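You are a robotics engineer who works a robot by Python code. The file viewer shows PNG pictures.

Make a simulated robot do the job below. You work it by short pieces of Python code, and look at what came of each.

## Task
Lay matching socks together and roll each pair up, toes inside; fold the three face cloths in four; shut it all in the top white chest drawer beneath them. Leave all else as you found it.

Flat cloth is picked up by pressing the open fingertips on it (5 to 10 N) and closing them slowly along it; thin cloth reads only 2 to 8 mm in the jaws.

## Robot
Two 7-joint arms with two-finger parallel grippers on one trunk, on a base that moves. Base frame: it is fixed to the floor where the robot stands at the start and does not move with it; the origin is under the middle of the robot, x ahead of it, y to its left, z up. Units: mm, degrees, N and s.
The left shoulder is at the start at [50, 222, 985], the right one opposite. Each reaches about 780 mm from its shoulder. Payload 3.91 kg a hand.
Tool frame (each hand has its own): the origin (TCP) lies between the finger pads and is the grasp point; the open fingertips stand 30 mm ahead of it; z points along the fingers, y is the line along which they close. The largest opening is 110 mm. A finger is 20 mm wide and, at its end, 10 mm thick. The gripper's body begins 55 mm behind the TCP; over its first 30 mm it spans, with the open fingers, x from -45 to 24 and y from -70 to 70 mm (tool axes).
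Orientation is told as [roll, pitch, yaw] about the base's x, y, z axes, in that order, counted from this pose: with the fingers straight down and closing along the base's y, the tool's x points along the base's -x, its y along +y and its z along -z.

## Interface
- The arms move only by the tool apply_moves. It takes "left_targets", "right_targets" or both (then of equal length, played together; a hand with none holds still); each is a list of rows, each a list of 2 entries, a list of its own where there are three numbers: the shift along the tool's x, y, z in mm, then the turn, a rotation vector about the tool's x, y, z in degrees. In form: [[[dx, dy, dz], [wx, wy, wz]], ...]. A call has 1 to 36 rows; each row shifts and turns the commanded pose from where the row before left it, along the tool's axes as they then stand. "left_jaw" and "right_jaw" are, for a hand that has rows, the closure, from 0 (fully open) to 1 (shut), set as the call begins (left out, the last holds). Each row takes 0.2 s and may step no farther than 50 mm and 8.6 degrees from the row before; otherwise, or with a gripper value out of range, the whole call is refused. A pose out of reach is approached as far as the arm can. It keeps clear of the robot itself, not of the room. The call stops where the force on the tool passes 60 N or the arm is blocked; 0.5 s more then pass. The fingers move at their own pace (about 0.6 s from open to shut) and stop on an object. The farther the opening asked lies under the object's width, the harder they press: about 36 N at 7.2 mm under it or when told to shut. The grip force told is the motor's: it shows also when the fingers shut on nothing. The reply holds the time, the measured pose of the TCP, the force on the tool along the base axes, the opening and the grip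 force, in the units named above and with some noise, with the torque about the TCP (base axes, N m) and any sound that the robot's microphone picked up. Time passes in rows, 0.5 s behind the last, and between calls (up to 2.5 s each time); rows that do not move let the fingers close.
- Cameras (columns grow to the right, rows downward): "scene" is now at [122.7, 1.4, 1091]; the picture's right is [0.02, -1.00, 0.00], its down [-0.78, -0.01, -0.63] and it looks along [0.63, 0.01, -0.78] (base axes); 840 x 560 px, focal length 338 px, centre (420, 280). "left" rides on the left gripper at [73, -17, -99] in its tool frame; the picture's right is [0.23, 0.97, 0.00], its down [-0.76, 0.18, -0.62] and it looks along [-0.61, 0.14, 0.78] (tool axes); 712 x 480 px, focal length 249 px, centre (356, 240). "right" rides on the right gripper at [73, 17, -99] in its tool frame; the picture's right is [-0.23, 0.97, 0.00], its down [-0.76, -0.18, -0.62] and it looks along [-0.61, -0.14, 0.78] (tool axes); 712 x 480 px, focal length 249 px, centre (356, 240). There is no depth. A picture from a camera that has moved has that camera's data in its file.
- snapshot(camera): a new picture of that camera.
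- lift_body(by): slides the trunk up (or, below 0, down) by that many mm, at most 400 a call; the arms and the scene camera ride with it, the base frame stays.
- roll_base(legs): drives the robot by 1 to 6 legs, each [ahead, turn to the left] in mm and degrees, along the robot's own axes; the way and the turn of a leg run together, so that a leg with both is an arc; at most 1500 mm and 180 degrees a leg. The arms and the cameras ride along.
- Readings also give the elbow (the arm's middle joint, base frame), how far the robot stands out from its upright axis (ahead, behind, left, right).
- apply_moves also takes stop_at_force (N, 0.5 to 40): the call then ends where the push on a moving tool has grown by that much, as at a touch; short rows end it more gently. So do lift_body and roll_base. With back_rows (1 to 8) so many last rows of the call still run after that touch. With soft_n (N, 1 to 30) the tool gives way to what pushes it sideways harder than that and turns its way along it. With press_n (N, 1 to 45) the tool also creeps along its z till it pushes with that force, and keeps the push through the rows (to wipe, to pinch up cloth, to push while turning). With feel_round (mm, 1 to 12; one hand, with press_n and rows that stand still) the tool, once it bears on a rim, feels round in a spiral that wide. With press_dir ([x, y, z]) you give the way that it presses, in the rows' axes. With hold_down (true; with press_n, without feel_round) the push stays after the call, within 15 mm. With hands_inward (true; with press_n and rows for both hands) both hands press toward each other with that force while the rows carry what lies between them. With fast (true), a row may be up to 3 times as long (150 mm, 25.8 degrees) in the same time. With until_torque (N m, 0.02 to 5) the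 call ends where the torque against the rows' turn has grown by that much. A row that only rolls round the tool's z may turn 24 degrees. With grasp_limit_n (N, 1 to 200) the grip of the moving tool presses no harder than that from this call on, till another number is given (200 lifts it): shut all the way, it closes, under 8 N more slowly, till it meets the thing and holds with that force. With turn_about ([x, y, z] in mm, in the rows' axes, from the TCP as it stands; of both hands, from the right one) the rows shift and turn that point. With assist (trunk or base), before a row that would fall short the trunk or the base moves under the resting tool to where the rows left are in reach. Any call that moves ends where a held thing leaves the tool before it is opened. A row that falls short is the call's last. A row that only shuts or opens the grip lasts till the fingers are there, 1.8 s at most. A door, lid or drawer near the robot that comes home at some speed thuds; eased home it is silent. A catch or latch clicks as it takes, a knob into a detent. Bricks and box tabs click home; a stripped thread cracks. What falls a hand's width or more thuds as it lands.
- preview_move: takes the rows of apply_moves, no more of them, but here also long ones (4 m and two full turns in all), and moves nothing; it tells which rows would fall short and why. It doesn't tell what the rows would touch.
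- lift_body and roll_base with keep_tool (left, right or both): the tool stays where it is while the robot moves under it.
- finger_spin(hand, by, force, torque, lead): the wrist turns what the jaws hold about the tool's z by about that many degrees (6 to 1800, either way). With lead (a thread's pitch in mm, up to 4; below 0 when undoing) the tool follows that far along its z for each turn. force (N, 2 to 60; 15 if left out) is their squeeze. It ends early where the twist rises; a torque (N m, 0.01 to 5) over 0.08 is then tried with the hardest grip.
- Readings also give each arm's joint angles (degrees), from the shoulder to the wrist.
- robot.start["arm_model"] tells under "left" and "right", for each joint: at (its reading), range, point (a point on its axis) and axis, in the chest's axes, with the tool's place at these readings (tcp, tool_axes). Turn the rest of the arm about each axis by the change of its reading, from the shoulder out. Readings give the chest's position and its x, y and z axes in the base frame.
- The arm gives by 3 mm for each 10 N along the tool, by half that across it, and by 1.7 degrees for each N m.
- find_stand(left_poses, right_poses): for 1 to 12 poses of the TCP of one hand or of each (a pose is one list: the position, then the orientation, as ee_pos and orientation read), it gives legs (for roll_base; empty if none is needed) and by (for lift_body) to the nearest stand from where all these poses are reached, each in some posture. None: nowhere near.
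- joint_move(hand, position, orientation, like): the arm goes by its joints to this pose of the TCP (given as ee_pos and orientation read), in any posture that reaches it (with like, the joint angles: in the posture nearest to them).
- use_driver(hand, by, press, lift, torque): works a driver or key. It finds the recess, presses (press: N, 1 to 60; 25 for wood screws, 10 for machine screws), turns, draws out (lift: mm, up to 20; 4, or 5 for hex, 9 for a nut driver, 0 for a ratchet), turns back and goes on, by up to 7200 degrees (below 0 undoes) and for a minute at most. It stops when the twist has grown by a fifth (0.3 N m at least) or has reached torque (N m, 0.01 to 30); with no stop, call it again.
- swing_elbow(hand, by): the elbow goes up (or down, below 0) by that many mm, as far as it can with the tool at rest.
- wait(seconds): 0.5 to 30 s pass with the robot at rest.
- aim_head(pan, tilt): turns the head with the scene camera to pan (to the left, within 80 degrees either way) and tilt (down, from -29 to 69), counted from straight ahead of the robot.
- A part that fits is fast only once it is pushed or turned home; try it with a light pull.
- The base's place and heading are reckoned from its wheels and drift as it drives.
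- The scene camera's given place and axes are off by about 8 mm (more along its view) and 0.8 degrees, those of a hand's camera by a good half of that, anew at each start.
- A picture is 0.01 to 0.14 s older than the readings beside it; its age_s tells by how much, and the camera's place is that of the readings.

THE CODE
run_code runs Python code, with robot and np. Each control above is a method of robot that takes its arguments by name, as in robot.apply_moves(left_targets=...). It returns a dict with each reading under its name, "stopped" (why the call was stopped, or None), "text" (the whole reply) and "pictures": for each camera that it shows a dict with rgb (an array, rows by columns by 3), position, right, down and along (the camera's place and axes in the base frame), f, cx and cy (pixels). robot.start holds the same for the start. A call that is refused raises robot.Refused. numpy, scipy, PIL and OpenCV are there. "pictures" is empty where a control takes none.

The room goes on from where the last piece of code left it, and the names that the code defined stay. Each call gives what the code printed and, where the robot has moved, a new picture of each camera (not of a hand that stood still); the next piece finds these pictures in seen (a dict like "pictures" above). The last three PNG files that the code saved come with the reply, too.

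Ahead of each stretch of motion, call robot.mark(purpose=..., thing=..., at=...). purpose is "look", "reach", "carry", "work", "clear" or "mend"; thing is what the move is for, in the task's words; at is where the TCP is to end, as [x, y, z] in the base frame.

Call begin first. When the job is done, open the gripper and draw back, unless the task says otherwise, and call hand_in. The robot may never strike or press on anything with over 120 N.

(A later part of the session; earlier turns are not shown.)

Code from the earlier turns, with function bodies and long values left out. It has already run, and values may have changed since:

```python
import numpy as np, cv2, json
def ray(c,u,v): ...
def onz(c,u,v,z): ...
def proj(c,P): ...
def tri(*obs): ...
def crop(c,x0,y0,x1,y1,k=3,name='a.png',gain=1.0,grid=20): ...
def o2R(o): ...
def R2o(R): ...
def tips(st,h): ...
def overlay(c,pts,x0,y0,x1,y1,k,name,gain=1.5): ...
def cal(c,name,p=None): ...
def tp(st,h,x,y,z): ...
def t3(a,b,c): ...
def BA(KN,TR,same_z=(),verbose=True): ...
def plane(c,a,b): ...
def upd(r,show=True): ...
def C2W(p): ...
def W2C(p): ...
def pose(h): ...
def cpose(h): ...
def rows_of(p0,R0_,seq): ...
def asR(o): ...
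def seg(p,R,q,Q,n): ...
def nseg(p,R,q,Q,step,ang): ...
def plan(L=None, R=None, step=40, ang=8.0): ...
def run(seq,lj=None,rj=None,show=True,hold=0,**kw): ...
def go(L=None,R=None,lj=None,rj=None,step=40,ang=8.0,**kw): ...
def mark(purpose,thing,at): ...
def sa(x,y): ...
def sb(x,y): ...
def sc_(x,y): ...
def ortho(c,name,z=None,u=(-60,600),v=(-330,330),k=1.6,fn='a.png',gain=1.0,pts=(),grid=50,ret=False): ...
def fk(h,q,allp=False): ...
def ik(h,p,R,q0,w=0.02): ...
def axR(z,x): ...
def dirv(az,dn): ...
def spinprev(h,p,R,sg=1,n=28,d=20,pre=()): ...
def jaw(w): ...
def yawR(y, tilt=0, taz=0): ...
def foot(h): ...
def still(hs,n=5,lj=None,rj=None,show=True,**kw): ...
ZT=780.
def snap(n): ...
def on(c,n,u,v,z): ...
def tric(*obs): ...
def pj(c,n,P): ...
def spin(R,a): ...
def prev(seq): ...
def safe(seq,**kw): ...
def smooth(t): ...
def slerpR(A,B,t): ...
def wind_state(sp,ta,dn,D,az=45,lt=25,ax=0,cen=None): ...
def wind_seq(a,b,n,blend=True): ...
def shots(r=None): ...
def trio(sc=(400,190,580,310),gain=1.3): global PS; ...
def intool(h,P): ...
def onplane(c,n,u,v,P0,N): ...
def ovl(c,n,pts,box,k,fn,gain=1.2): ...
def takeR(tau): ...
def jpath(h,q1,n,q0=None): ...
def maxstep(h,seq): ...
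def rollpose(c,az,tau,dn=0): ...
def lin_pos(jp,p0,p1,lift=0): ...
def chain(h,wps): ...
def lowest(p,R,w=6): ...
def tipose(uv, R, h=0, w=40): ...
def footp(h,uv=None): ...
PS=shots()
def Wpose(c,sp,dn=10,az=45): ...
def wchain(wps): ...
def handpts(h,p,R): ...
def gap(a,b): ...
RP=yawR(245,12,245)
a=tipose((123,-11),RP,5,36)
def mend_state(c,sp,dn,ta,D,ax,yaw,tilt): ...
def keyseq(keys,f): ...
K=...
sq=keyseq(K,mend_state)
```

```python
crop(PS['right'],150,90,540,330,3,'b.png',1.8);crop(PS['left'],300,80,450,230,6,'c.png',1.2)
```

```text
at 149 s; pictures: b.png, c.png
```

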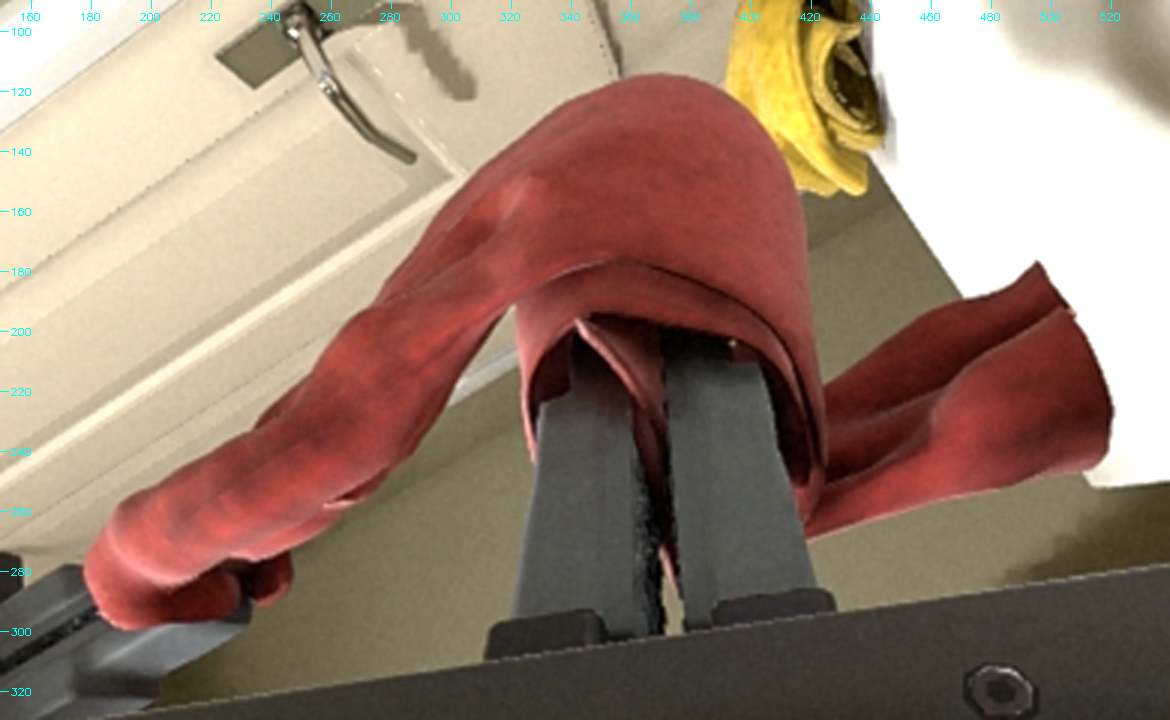

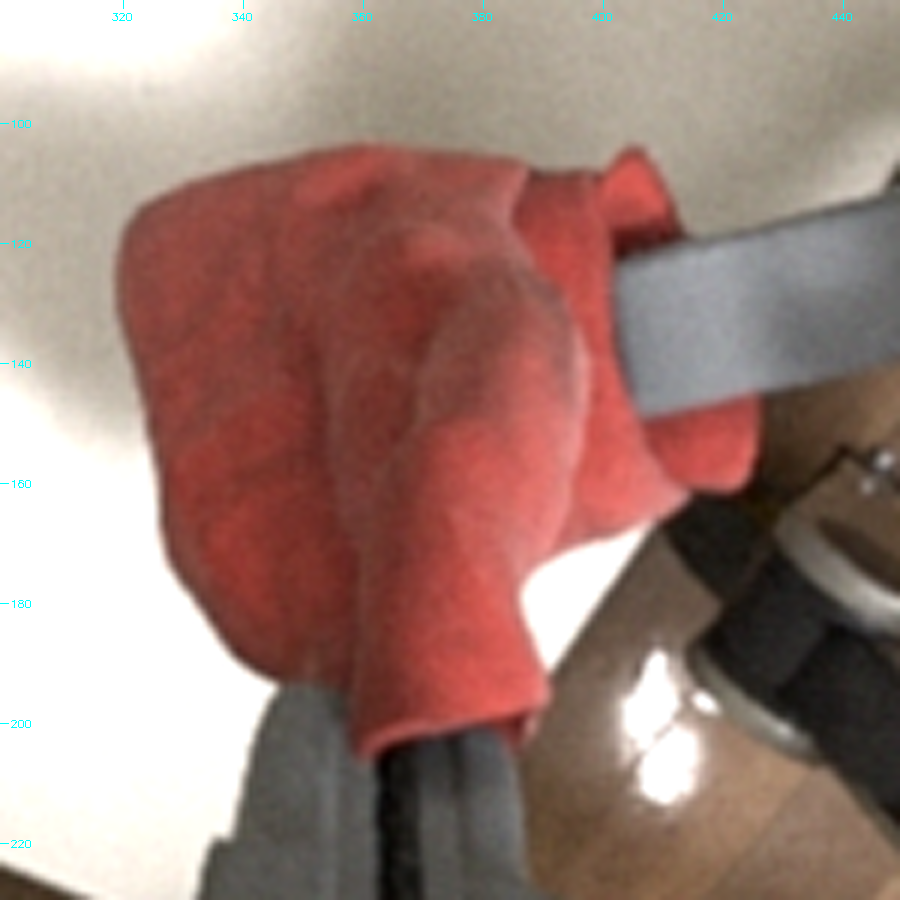

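```python
K=[((70,55,910),285,12,10,112,14,105,0,0),((85,35,930),315,10,75,92,10,50,8,8),((95,25,935),345,10,120,64,8,45,20,6)]
sq=keyseq(K,mend_state)
print([round(float(gap(a,b))) for a,b in zip(sq['left'],sq['right'])],min(lowest(*x) for x in sq['right'])-ZT)
r=safe(sq,hold=2)
trio((380,180,560,340))
```

```text
[58, 61, 70, 76, 74, 74, 72, 67, 57, 48, 41, 35, 30, 27] 63.62940679229234
t 155.5 stopped None
  left c [ 45.6  81.6 947.6] o [-20.5  -0.3  45. ] F [3.3, 0.8, 2.6] open 2.6 gf 22.3 q [78, 26, -87, 115, -115, 78, -45]
  right c [ 88.5  19.9 935.6] o [-55.3 -71.9 101.7] F [-4.0, 1.7, -1.5] open 3.8 gf 35.8 q [-6, 0, -6, 119, -127, 51, 116]
   left_mean force: [3.19, 0.6, 2.37] | right_mean force: [-3.65, 1.55, -1.31] | left joints allow a turn about the tool's z of: [130.0, -250.0] | right joints allow a turn about the tool's z of: [10.0, -360.0]
at 156 s; pictures: scene, right, left, a.png
```

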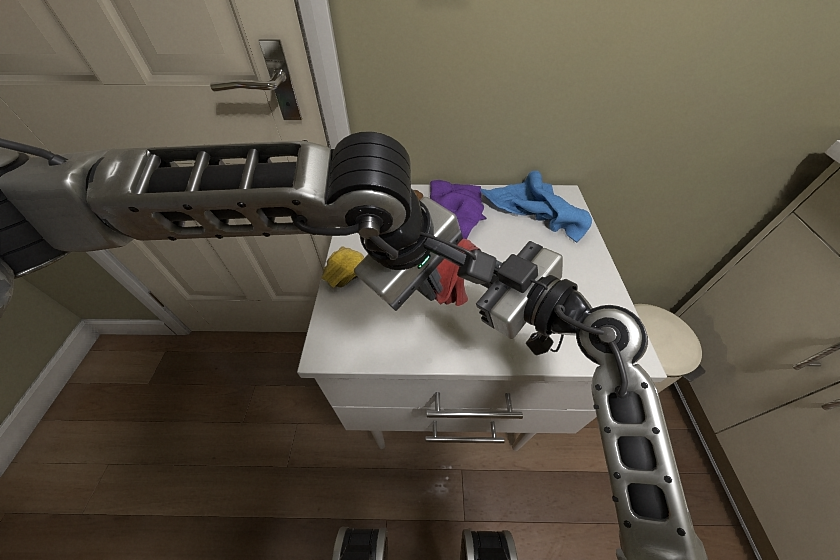

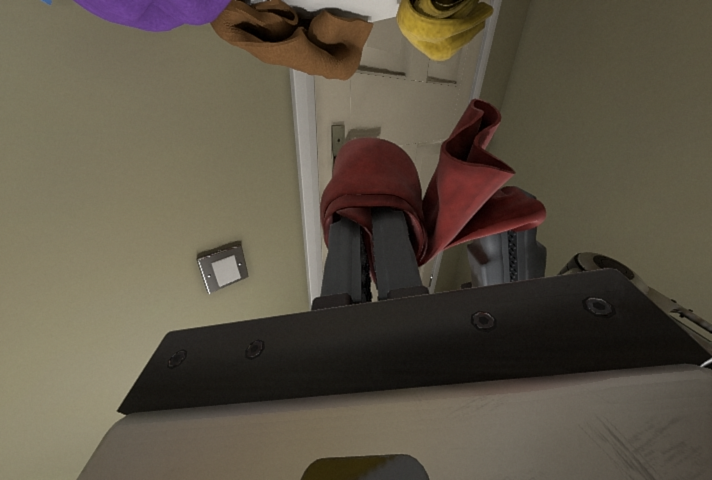

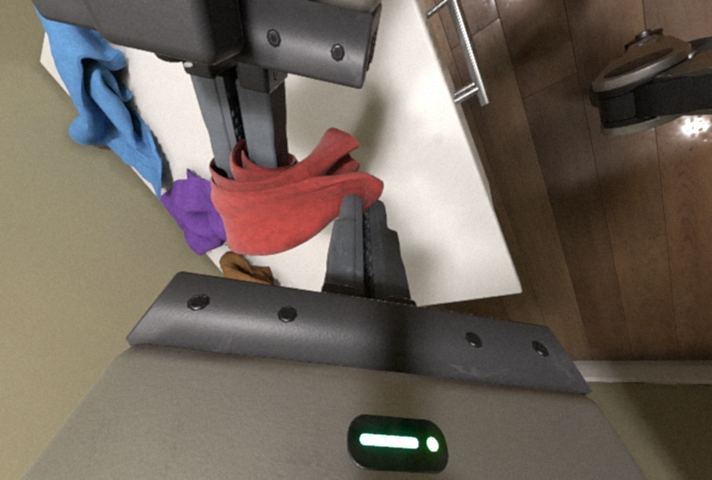

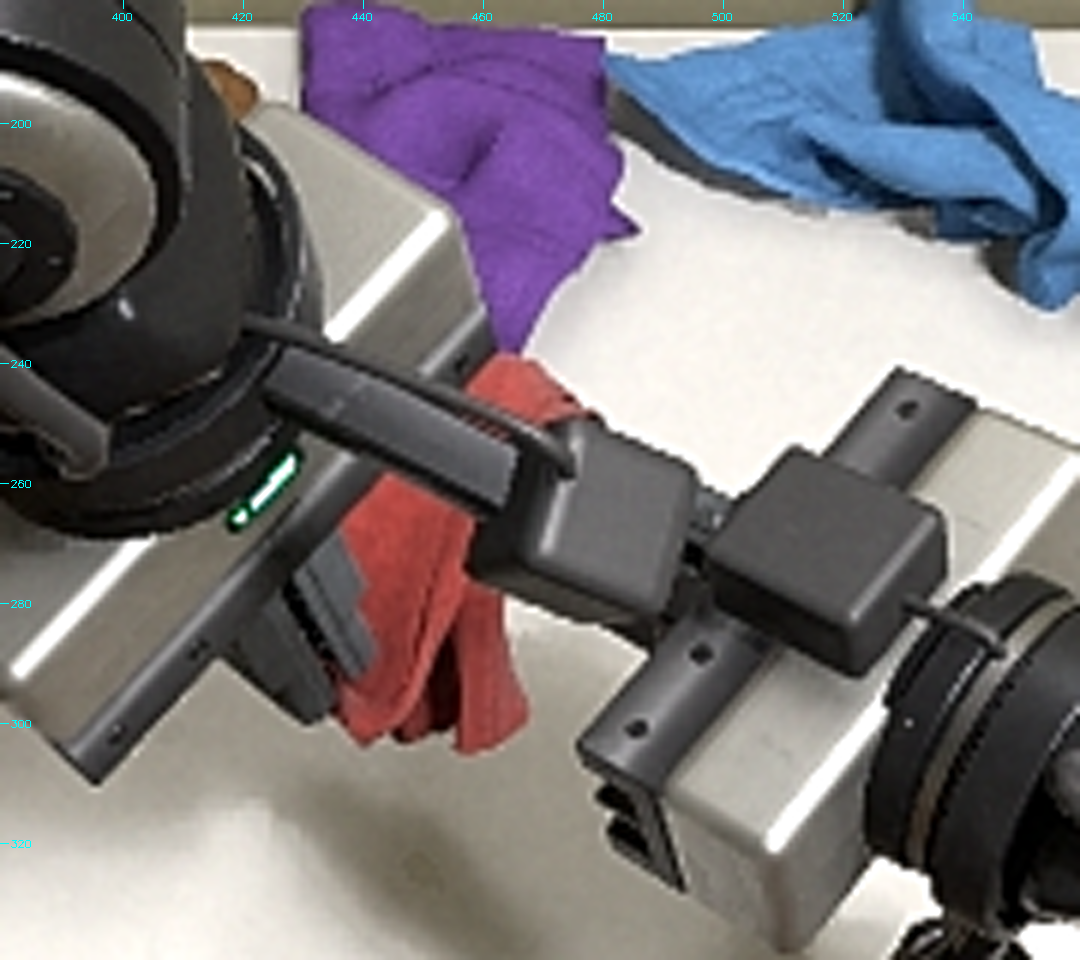

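```python
K=[((95,25,935),345,10,120,64,8,45,20,0),((95,25,935),345,10,138,46,12,45,28,4)]
sq=keyseq(K,mend_state);print([round(float(gap(a,b))) for a,b in zip(sq['left'],sq['right'])])
r=safe(sq,hold=1)
pr,Rr=cpose('right');zW=Rr[:,2];nW=np.array([0,0,1.])-zW*zW[2];nW/=np.linalg.norm(nW);eW=np.cross(nW,zW)
pl,Rl=cpose('left')
r=safe({'left':chain('left',[(pl,Rl,2),(pl-18*Rl[:,2]+10*eW,Rl,3),(pl-30*Rl[:,2]+25*eW+25*zW,Rl,3)])},lj=jaw(16))
trio((380,200,560,340))
```

```text
[21, 18, 14, 10]
t 159.3 stopped None
  left c [ 58.1  73.  938.2] o [-27.5   0.2  45.2] F [-0.1, -1.1, 0.3] open 2.4 gf 21.9 q [75, 28, -88, 115, -123, 71, -44]
  right c [ 90.1  18.7 936.6] o [-55.9 -71.8 102.1] F [-1.3, 0.6, -0.2] open 3.8 gf 36.6 q [-6, 0, -6, 119, -127, 51, 116]
   left joints allow a turn about the tool's z of: [170.0, -260.0] | right joints allow a turn about the tool's z of: [10.0, -360.0]
t 161.6 stopped None
  left c [ 48.2 118.4 960. ] o [-27.6   0.2  45.2] F [2.5, -3.3, -1.1] open 15.6 gf 0.1 q [77, 37, -86, 123, -119, 72, -47]
  right c [ 90.   18.8 937.5] o [-55.8 -71.9 102. ] F [1.9, 0.3, 0.4] open 3.8 gf 35.7 q [-6, 0, -6, 119, -127, 51, 116]
   left joints allow a turn about the tool's z of: [160.0, -260.0]
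at 162 s; pictures: scene, left, a.png
```

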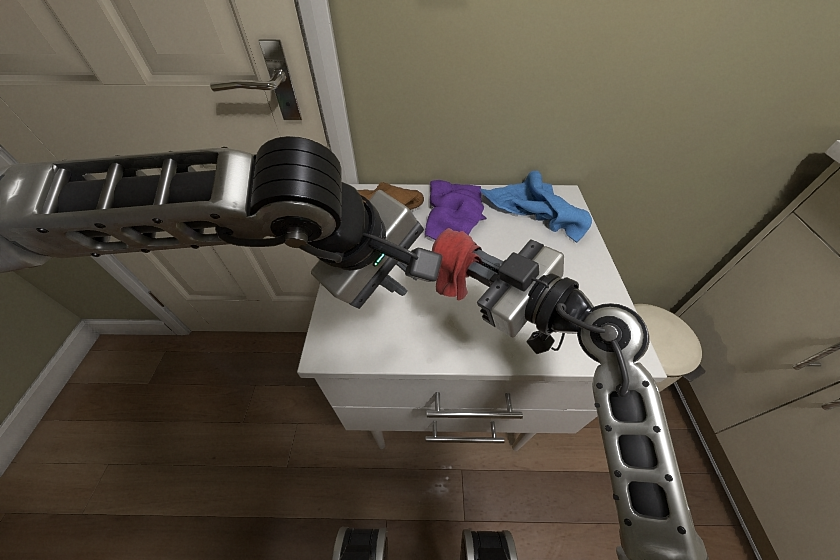

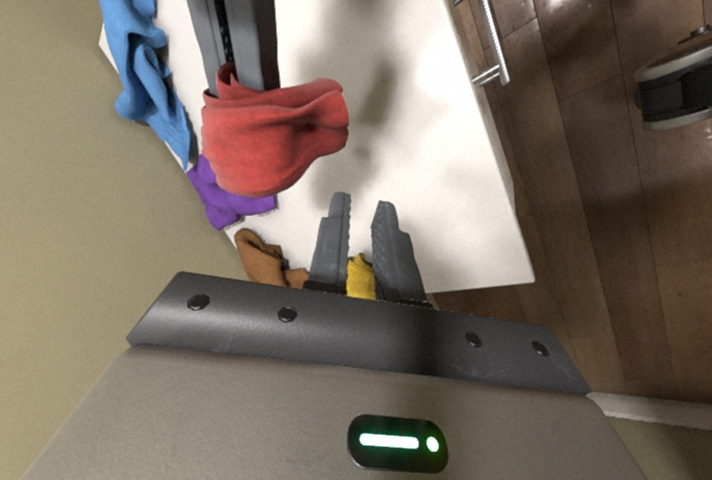

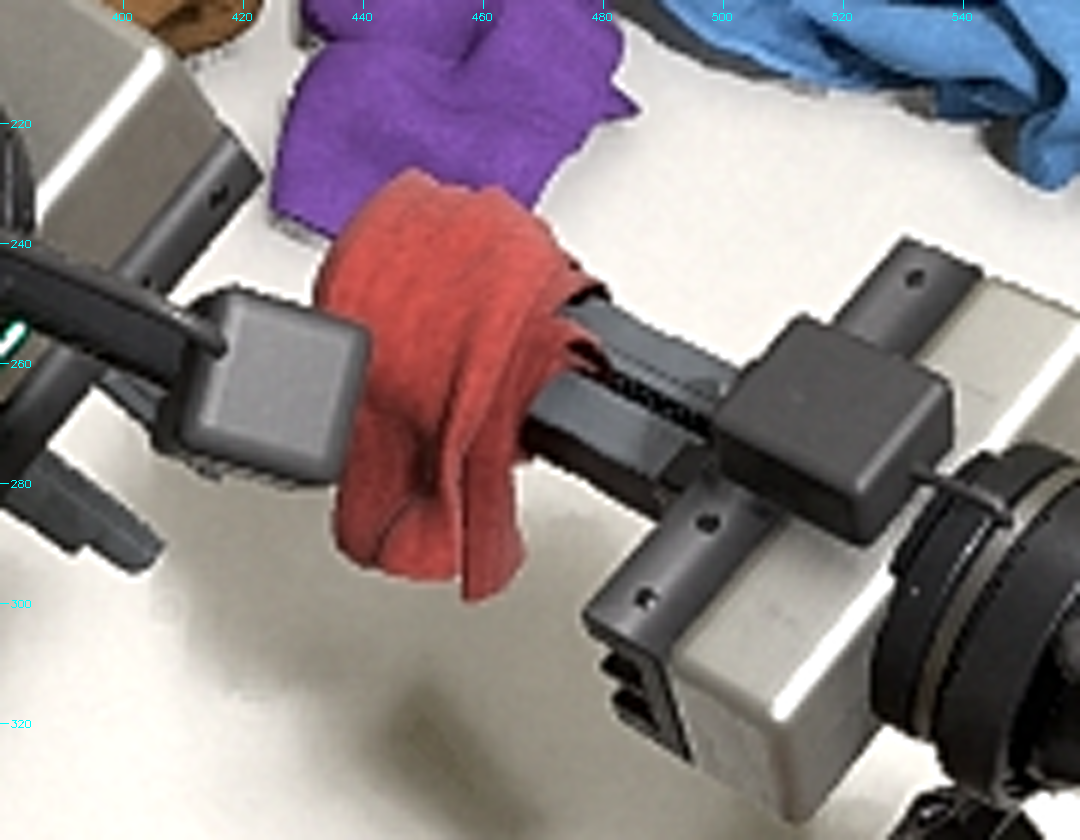

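```python
def takeR2(tau):
    t=np.radians(tau);return axR(-(np.cos(t)*nW+np.sin(t)*eW),-zW)
RT=takeR2(5);pT=pr+44*zW-3*RT[:,2]
mark('reach','free end of the red roll',pT)
Ls=chain('left',[(pT+42*zW+75*eW+10*nW,takeR2(20),2),(pT+40*zW+10*eW,RT,3),(pT+25*zW,RT,1),(pT,RT,2)])
print([round(float(gap(a,cpose('right')))) for a in Ls],maxstep('left',Ls))
r=safe({'left':Ls},lj=jaw(82))
trio((380,180,560,340))
ovl(PS['left'],'left',[pr+Rr[:,2]*z for z in(-20,0,30,40,50,60)]+foot('right'),(230,80,500,310),4,'b.png',1.2)
```

```text
[42, 53, 46, 45, 44, 29, 17, 4] (np.float64(29.28026337165142), np.float64(6.2436108197669675))
t 163.8 stopped None
  left c [120.7  49.1 931.9] o [-5.1  9.9 44.8] F [1.7, 0.1, -0.6] open 81.6 gf 0.2 q [80, 10, -86, 75, -92, 82, -70]
  right c [ 90.2  18.9 937.4] o [-55.8 -71.9 102. ] F [0.8, 2.1, 1.9] open 3.8 gf 36.0 q [-6, 0, -6, 119, -127, 51, 116]
   left joints allow a turn about the tool's z of: [100.0, -240.0]
at 164 s; pictures: scene, left, a.png, b.png
```

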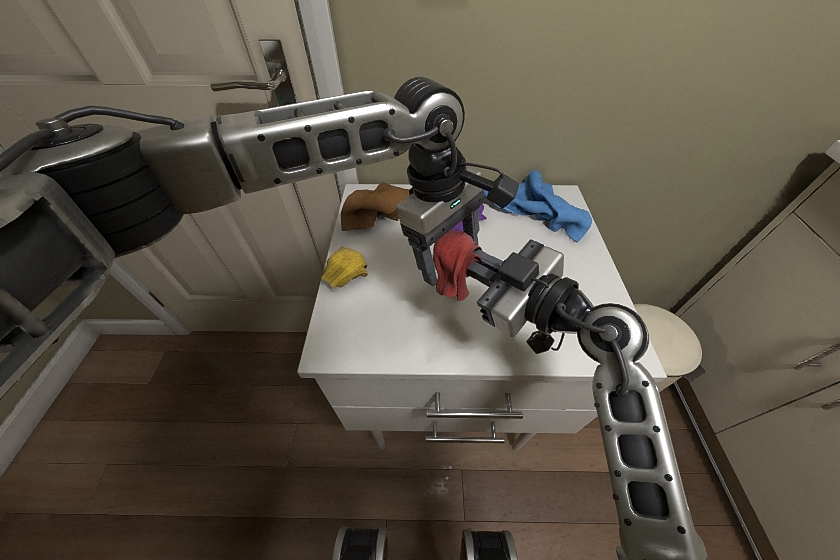

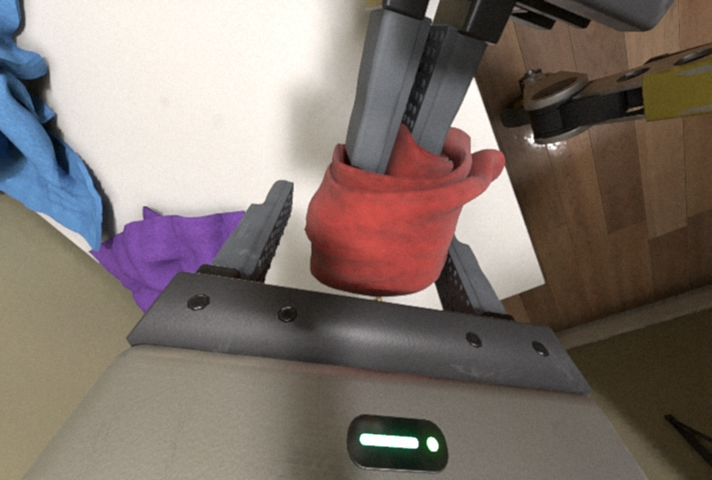

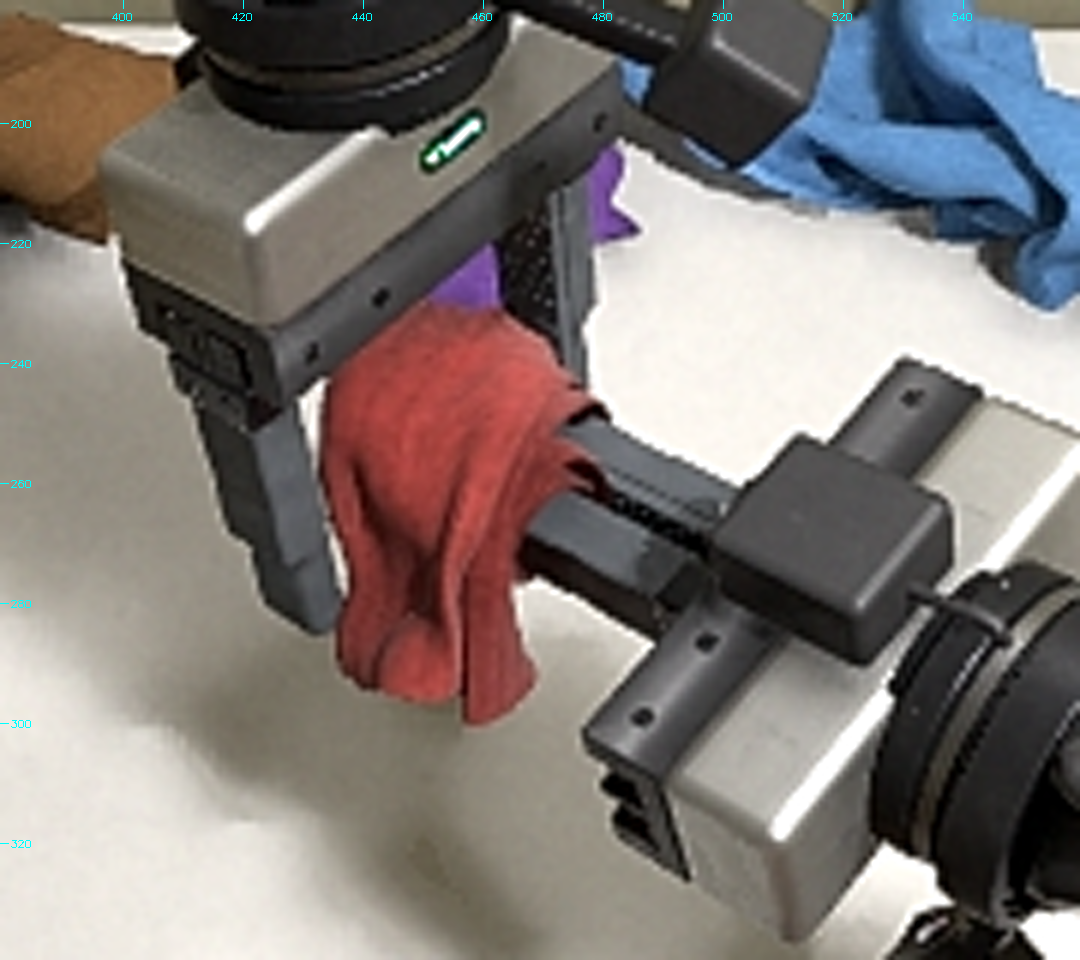

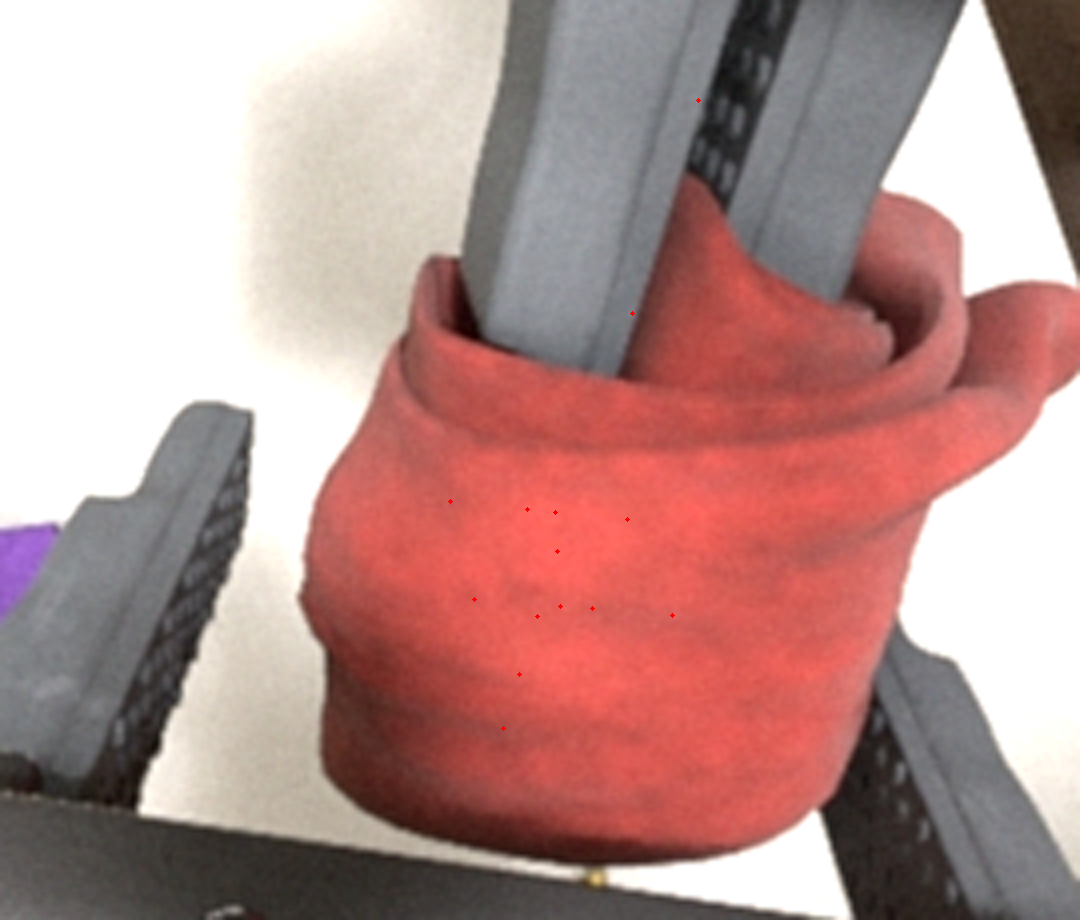

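```python
r=still(['left'],4,lj=1,grasp_limit_n=20)
pr,Rr=cpose('right');zW=Rr[:,2]
mark('clear','right fingers out of the red roll',pr-95*zW)
r=safe(plan(R=[(pr-3*zW,Rr,1.5),(pr-38*zW,Rr,5)]),rj=jaw(10),hold=1)
trio((380,180,560,340))
```

```text
t 170.6 stopped None
  left c [122.2  52.3 931.2] o [-5.2 10.  44.8] F [1.0, 6.3, -0.6] open 11.5 gf 18.8 q [80, 11, -86, 76, -92, 81, -71]
  right c [ 90.   16.4 938.1] o [-55.9 -72.  101.8] F [2.3, -5.2, 2.3] open 3.8 gf 35.9 q [-6, 0, -6, 120, -127, 51, 116]
   left_mean force: [0.74, 2.71, -0.36] | right_mean force: [1.75, -1.52, 2.17] | left joints allow a turn about the tool's z of: [100.0, -240.0]
t 172.8 stopped None
  left c [121.1  49.2 932.1] o [-5.1 10.  44.9] F [1.3, 0.8, -0.1] open 9.8 gf 18.2 q [80, 11, -86, 75, -92, 81, -70]
  right c [ 63.5  -7.5 943.6] o [-55.8 -72.  102.2] F [0.1, 1.9, 2.3] open 9.6 gf 0.0 q [-11, 3, -2, 125, -122, 53, 116]
   right joints allow a turn about the tool's z of: [20.0, -360.0]
at 173 s; pictures: scene, right, left, a.png
```

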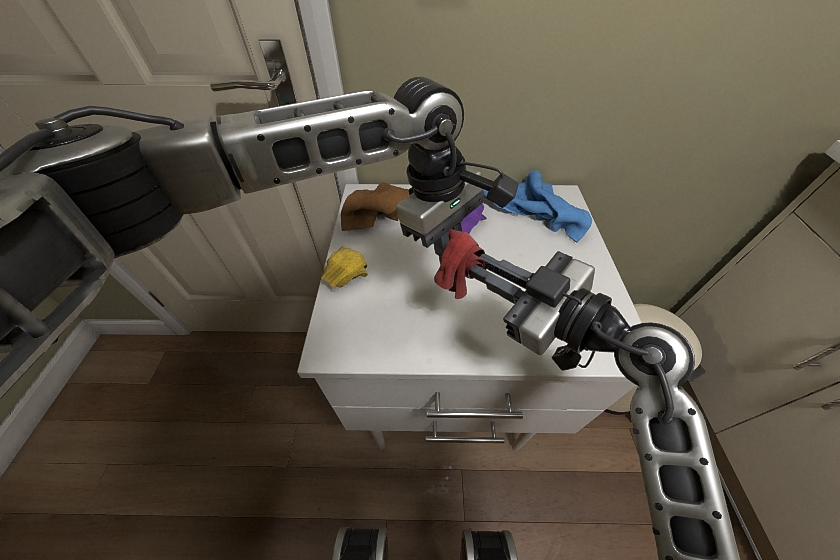

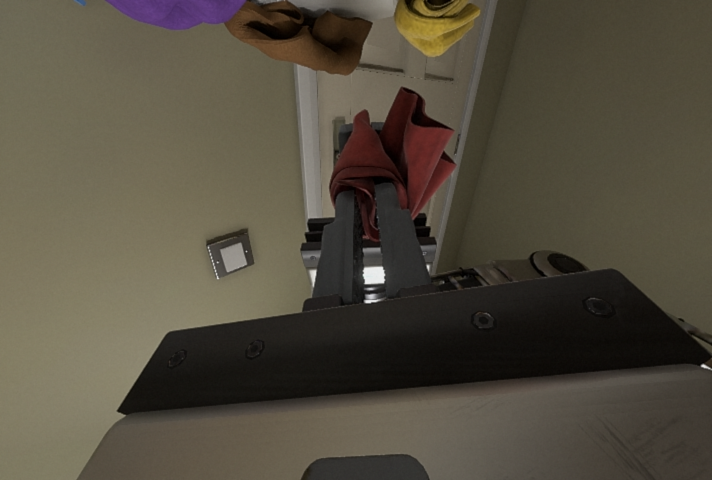

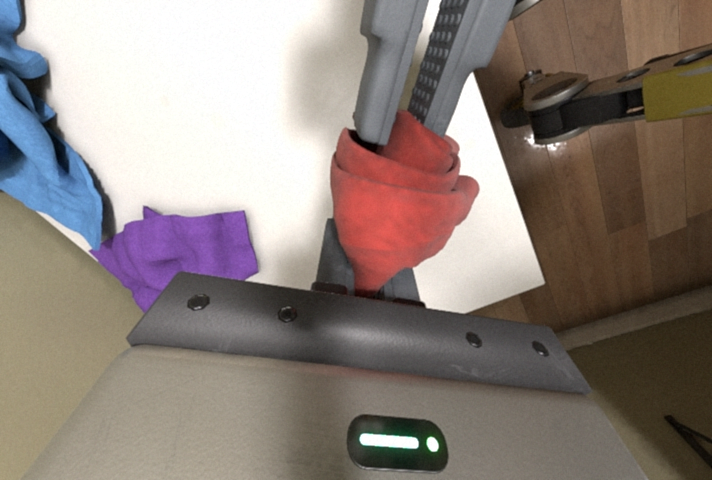

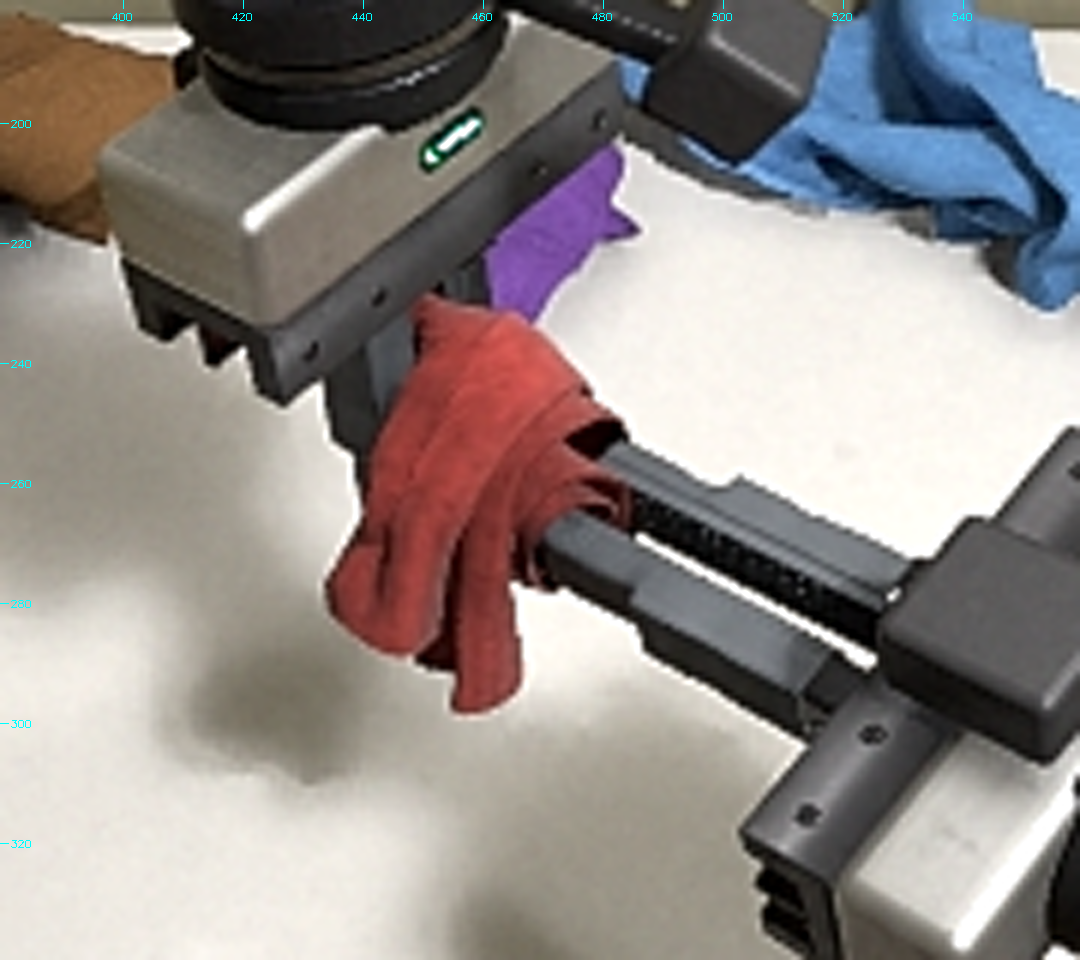

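```python
pr,Rr=cpose('right')
r=safe(plan(R=[(pr-25*zW,Rr,8),(pr-55*zW,Rr,25)]),show=False)
PS=shots();crop(PS['right'],280,50,480,250,4,'b.png',1.6)
def rollpose2(c,az,tau,dn=0):
    x=dirv(az,dn);n=np.array([0,0,1.])-x*x[2];n/=np.linalg.norm(n);e=np.cross(n,x);t=np.radians(tau)
    R=axR(-(np.cos(t)*n+np.sin(t)*e),-x);return (np.array(c,float)+30*x-3*R[:,2],R)
Ls=chain('left',[(*rollpose2((285,112,885),90,48,-5),12),(*rollpose2((282,112,848),90,50,-10),5),(*rollpose2((250,112,812),90,50,-10),7),(*rollpose2((215,112,807),90,48,-10),6),(*rollpose2((222,112,807),90,36,-10),4)])
print([round(float(lowest(*x,10)-ZT),1) for x in Ls[-16:]])
Rt=yawR(0,25,0);pt=np.array([190,-110,900.])
q1,e,f=ik('right',pt,Rt,[60,45,-70,85,-110,60,-128]);print(q1,e,f)
jp=lin_pos(jpath('right',q1,34),cpose('right')[0],pt,20)
print(maxstep('left',Ls),maxstep('right',jp),min(gap(a,b) for a,b in zip(Ls,jp)),prev({'left':Ls,'right':jp}))
```

```text
[32.8, 27.6, 22.5, 17.4, 12.2, 7.1, 6.2, 5.3, 4.4, 3.5, 2.6, 1.7, 1.2, 0.8, 0.5, 0.3]
[  67.1   41.2  -77.5   94.8 -127.4   73.5 -125.1] 0.001988856722780035 0.001615975903925302
(np.float64(15.940127351673402), np.float64(5.368213176572353)) (np.float64(6.2426635420696535), np.float64(9.39967201658785)) 56.79083941174385 True
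at 175 s; pictures: scene, right, b.png
```

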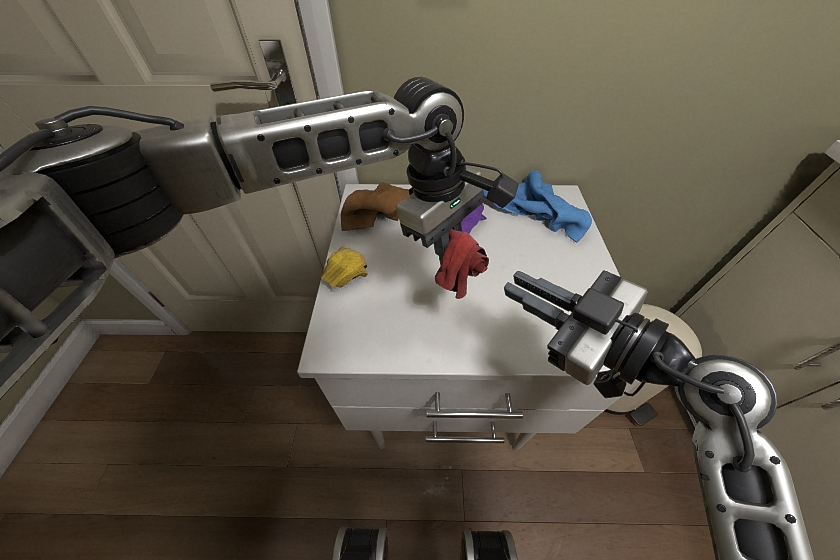

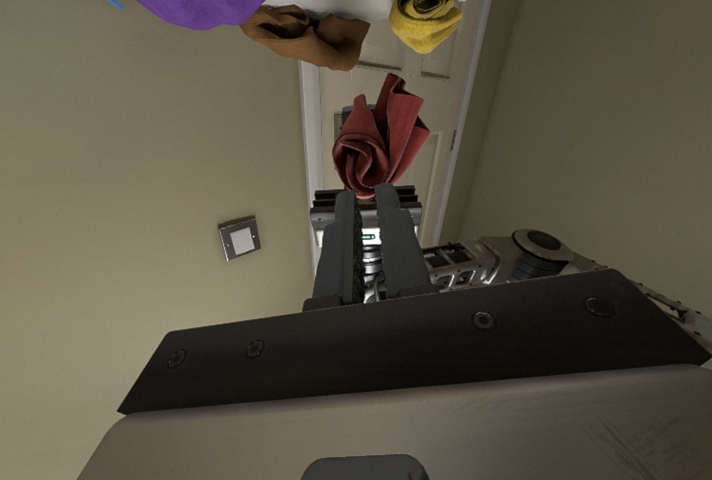

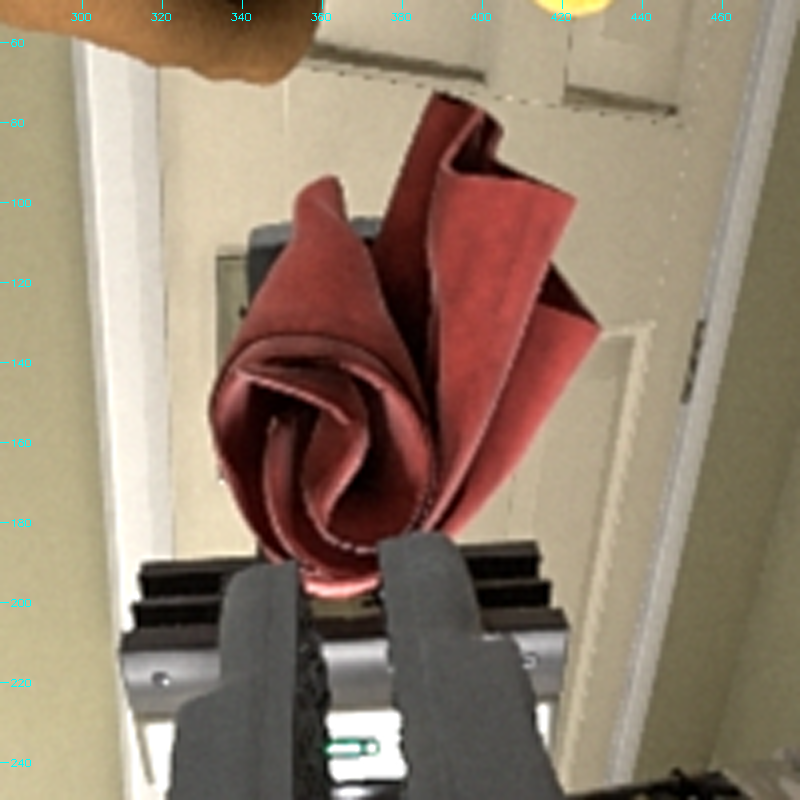

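```python
Ls=chain('left',[(*rollpose2((285,112,885),90,48,-5),13),(*rollpose2((282,112,848),90,50,-10),5),(*rollpose2((250,112,812),90,50,-10),7),(*rollpose2((217,112,808),90,49,-10),7),(*rollpose2((222,112,808),90,42,-10),3)])
jp=lin_pos(jpath('right',q1,42),cpose('right')[0],pt,20)
mark('carry','red roll beside the yellow roll',Ls[-1][0])
r=safe({'left':Ls,'right':jp[:35]},rj=jaw(45))
trio((340,210,520,330))
```

```text
t 182.5 stopped None
  left c [220.3 140.8 815.3] o [-42. -10.  90.] F [0.2, -0.9, -0.8] open 9.1 gf 19.4 q [74, 12, -111, 75, -148, 64, -2]
  right c [163.1 -99.3 918.4] o [ 27.6  -4.5 -38.8] F [-0.5, 1.3, 1.6] open 44.6 gf 0.0 q [43, 39, -41, 99, -122, 80, -103]
   left joints allow a turn about the tool's z of: [190.0, -190.0] | right joints allow a turn about the tool's z of: [310.0, -70.0]
at 182 s; pictures: scene, right, left, a.png
```

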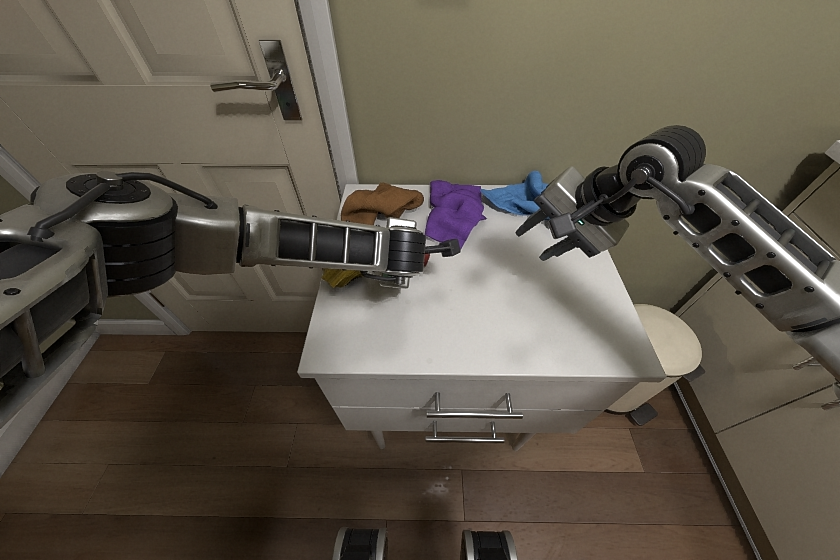

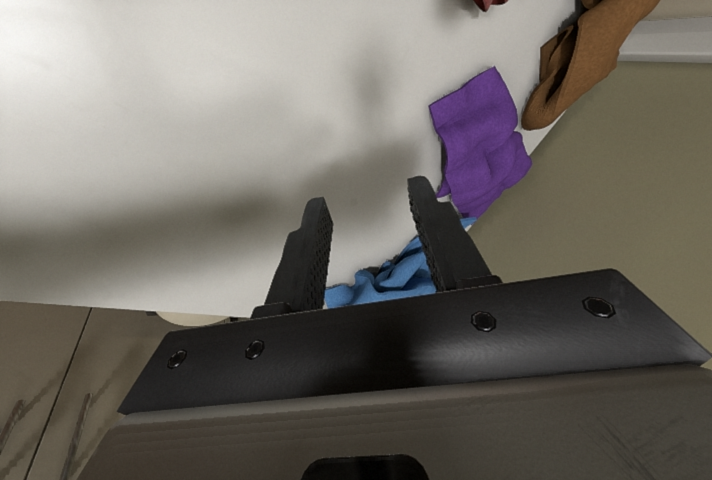

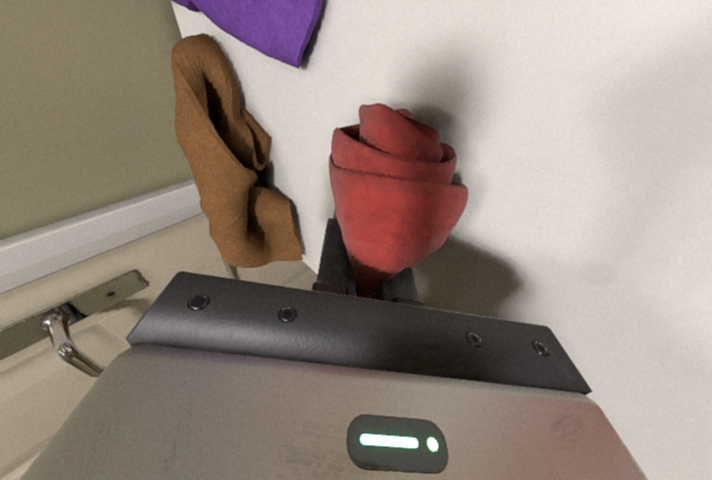

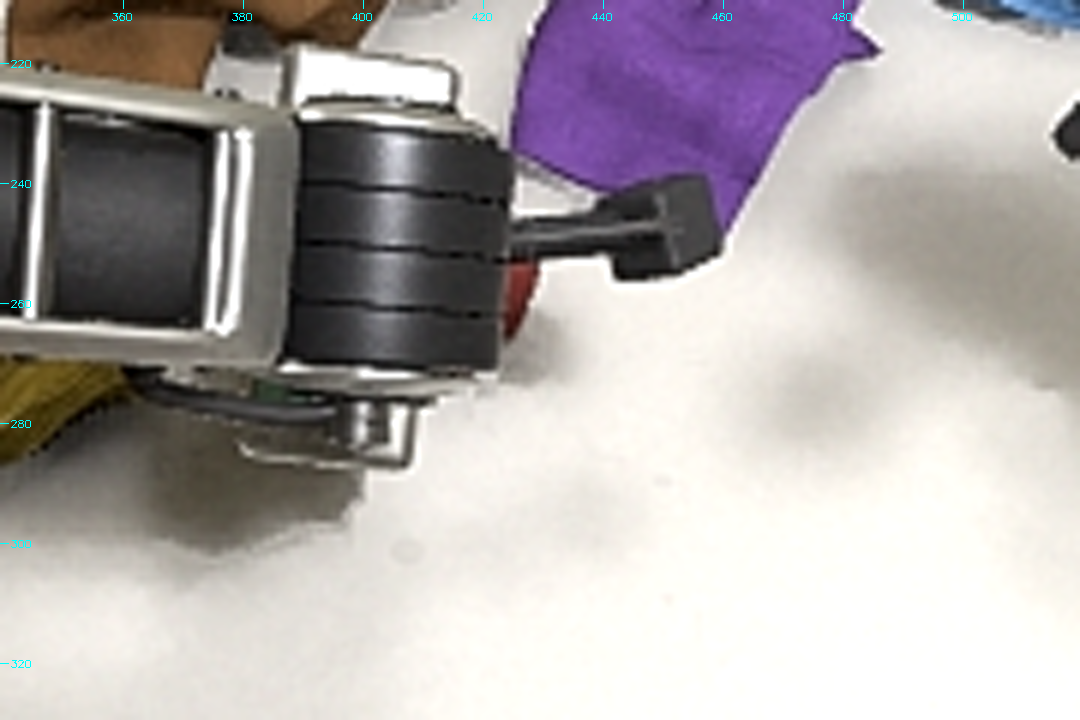

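```python
pl,Rl=cpose('left')
mark('clear','red roll',[60,230,1000])
Ls=chain('left',[(pl+[0,0,3],Rl,2),(pl+[0,20,8],Rl,3),(pl+[-15,24,75],Rl,3),((60,230,1000),yawR(60,30,-30),6)])
Rs=jp[35:]+seg(*jp[-1],np.array([205,-30,890.]),yawR(0,25,0),7)
r=safe({'left':Ls,'right':Rs},lj=jaw(26))
PS=shots()
crop(PS['scene'],310,170,600,300,5,'a.png',1.3);crop(PS['right'],250,60,600,300,4,'b.png',1.6)
```

```text
t 186.0 stopped None
  left c [  60.4  230.7 1000.3] o [-29.9  -0.1  59.8] F [1.0, -0.4, -1.2] open 26.2 gf 0.0 q [103, 58, -106, 131, -111, 60, -40]
  right c [205.  -29.9 890.4] o [  0.3 -24.8  -0.2] F [0.7, 0.7, 2.9] open 44.6 gf 0.0 q [56, 24, -62, 86, -141, 84, -128]
   left joints allow a turn about the tool's z of: [140.0, -220.0] | right joints allow a turn about the tool's z of: [320.0, -50.0]
at 186 s; pictures: scene, right, left, a.png, b.png
```

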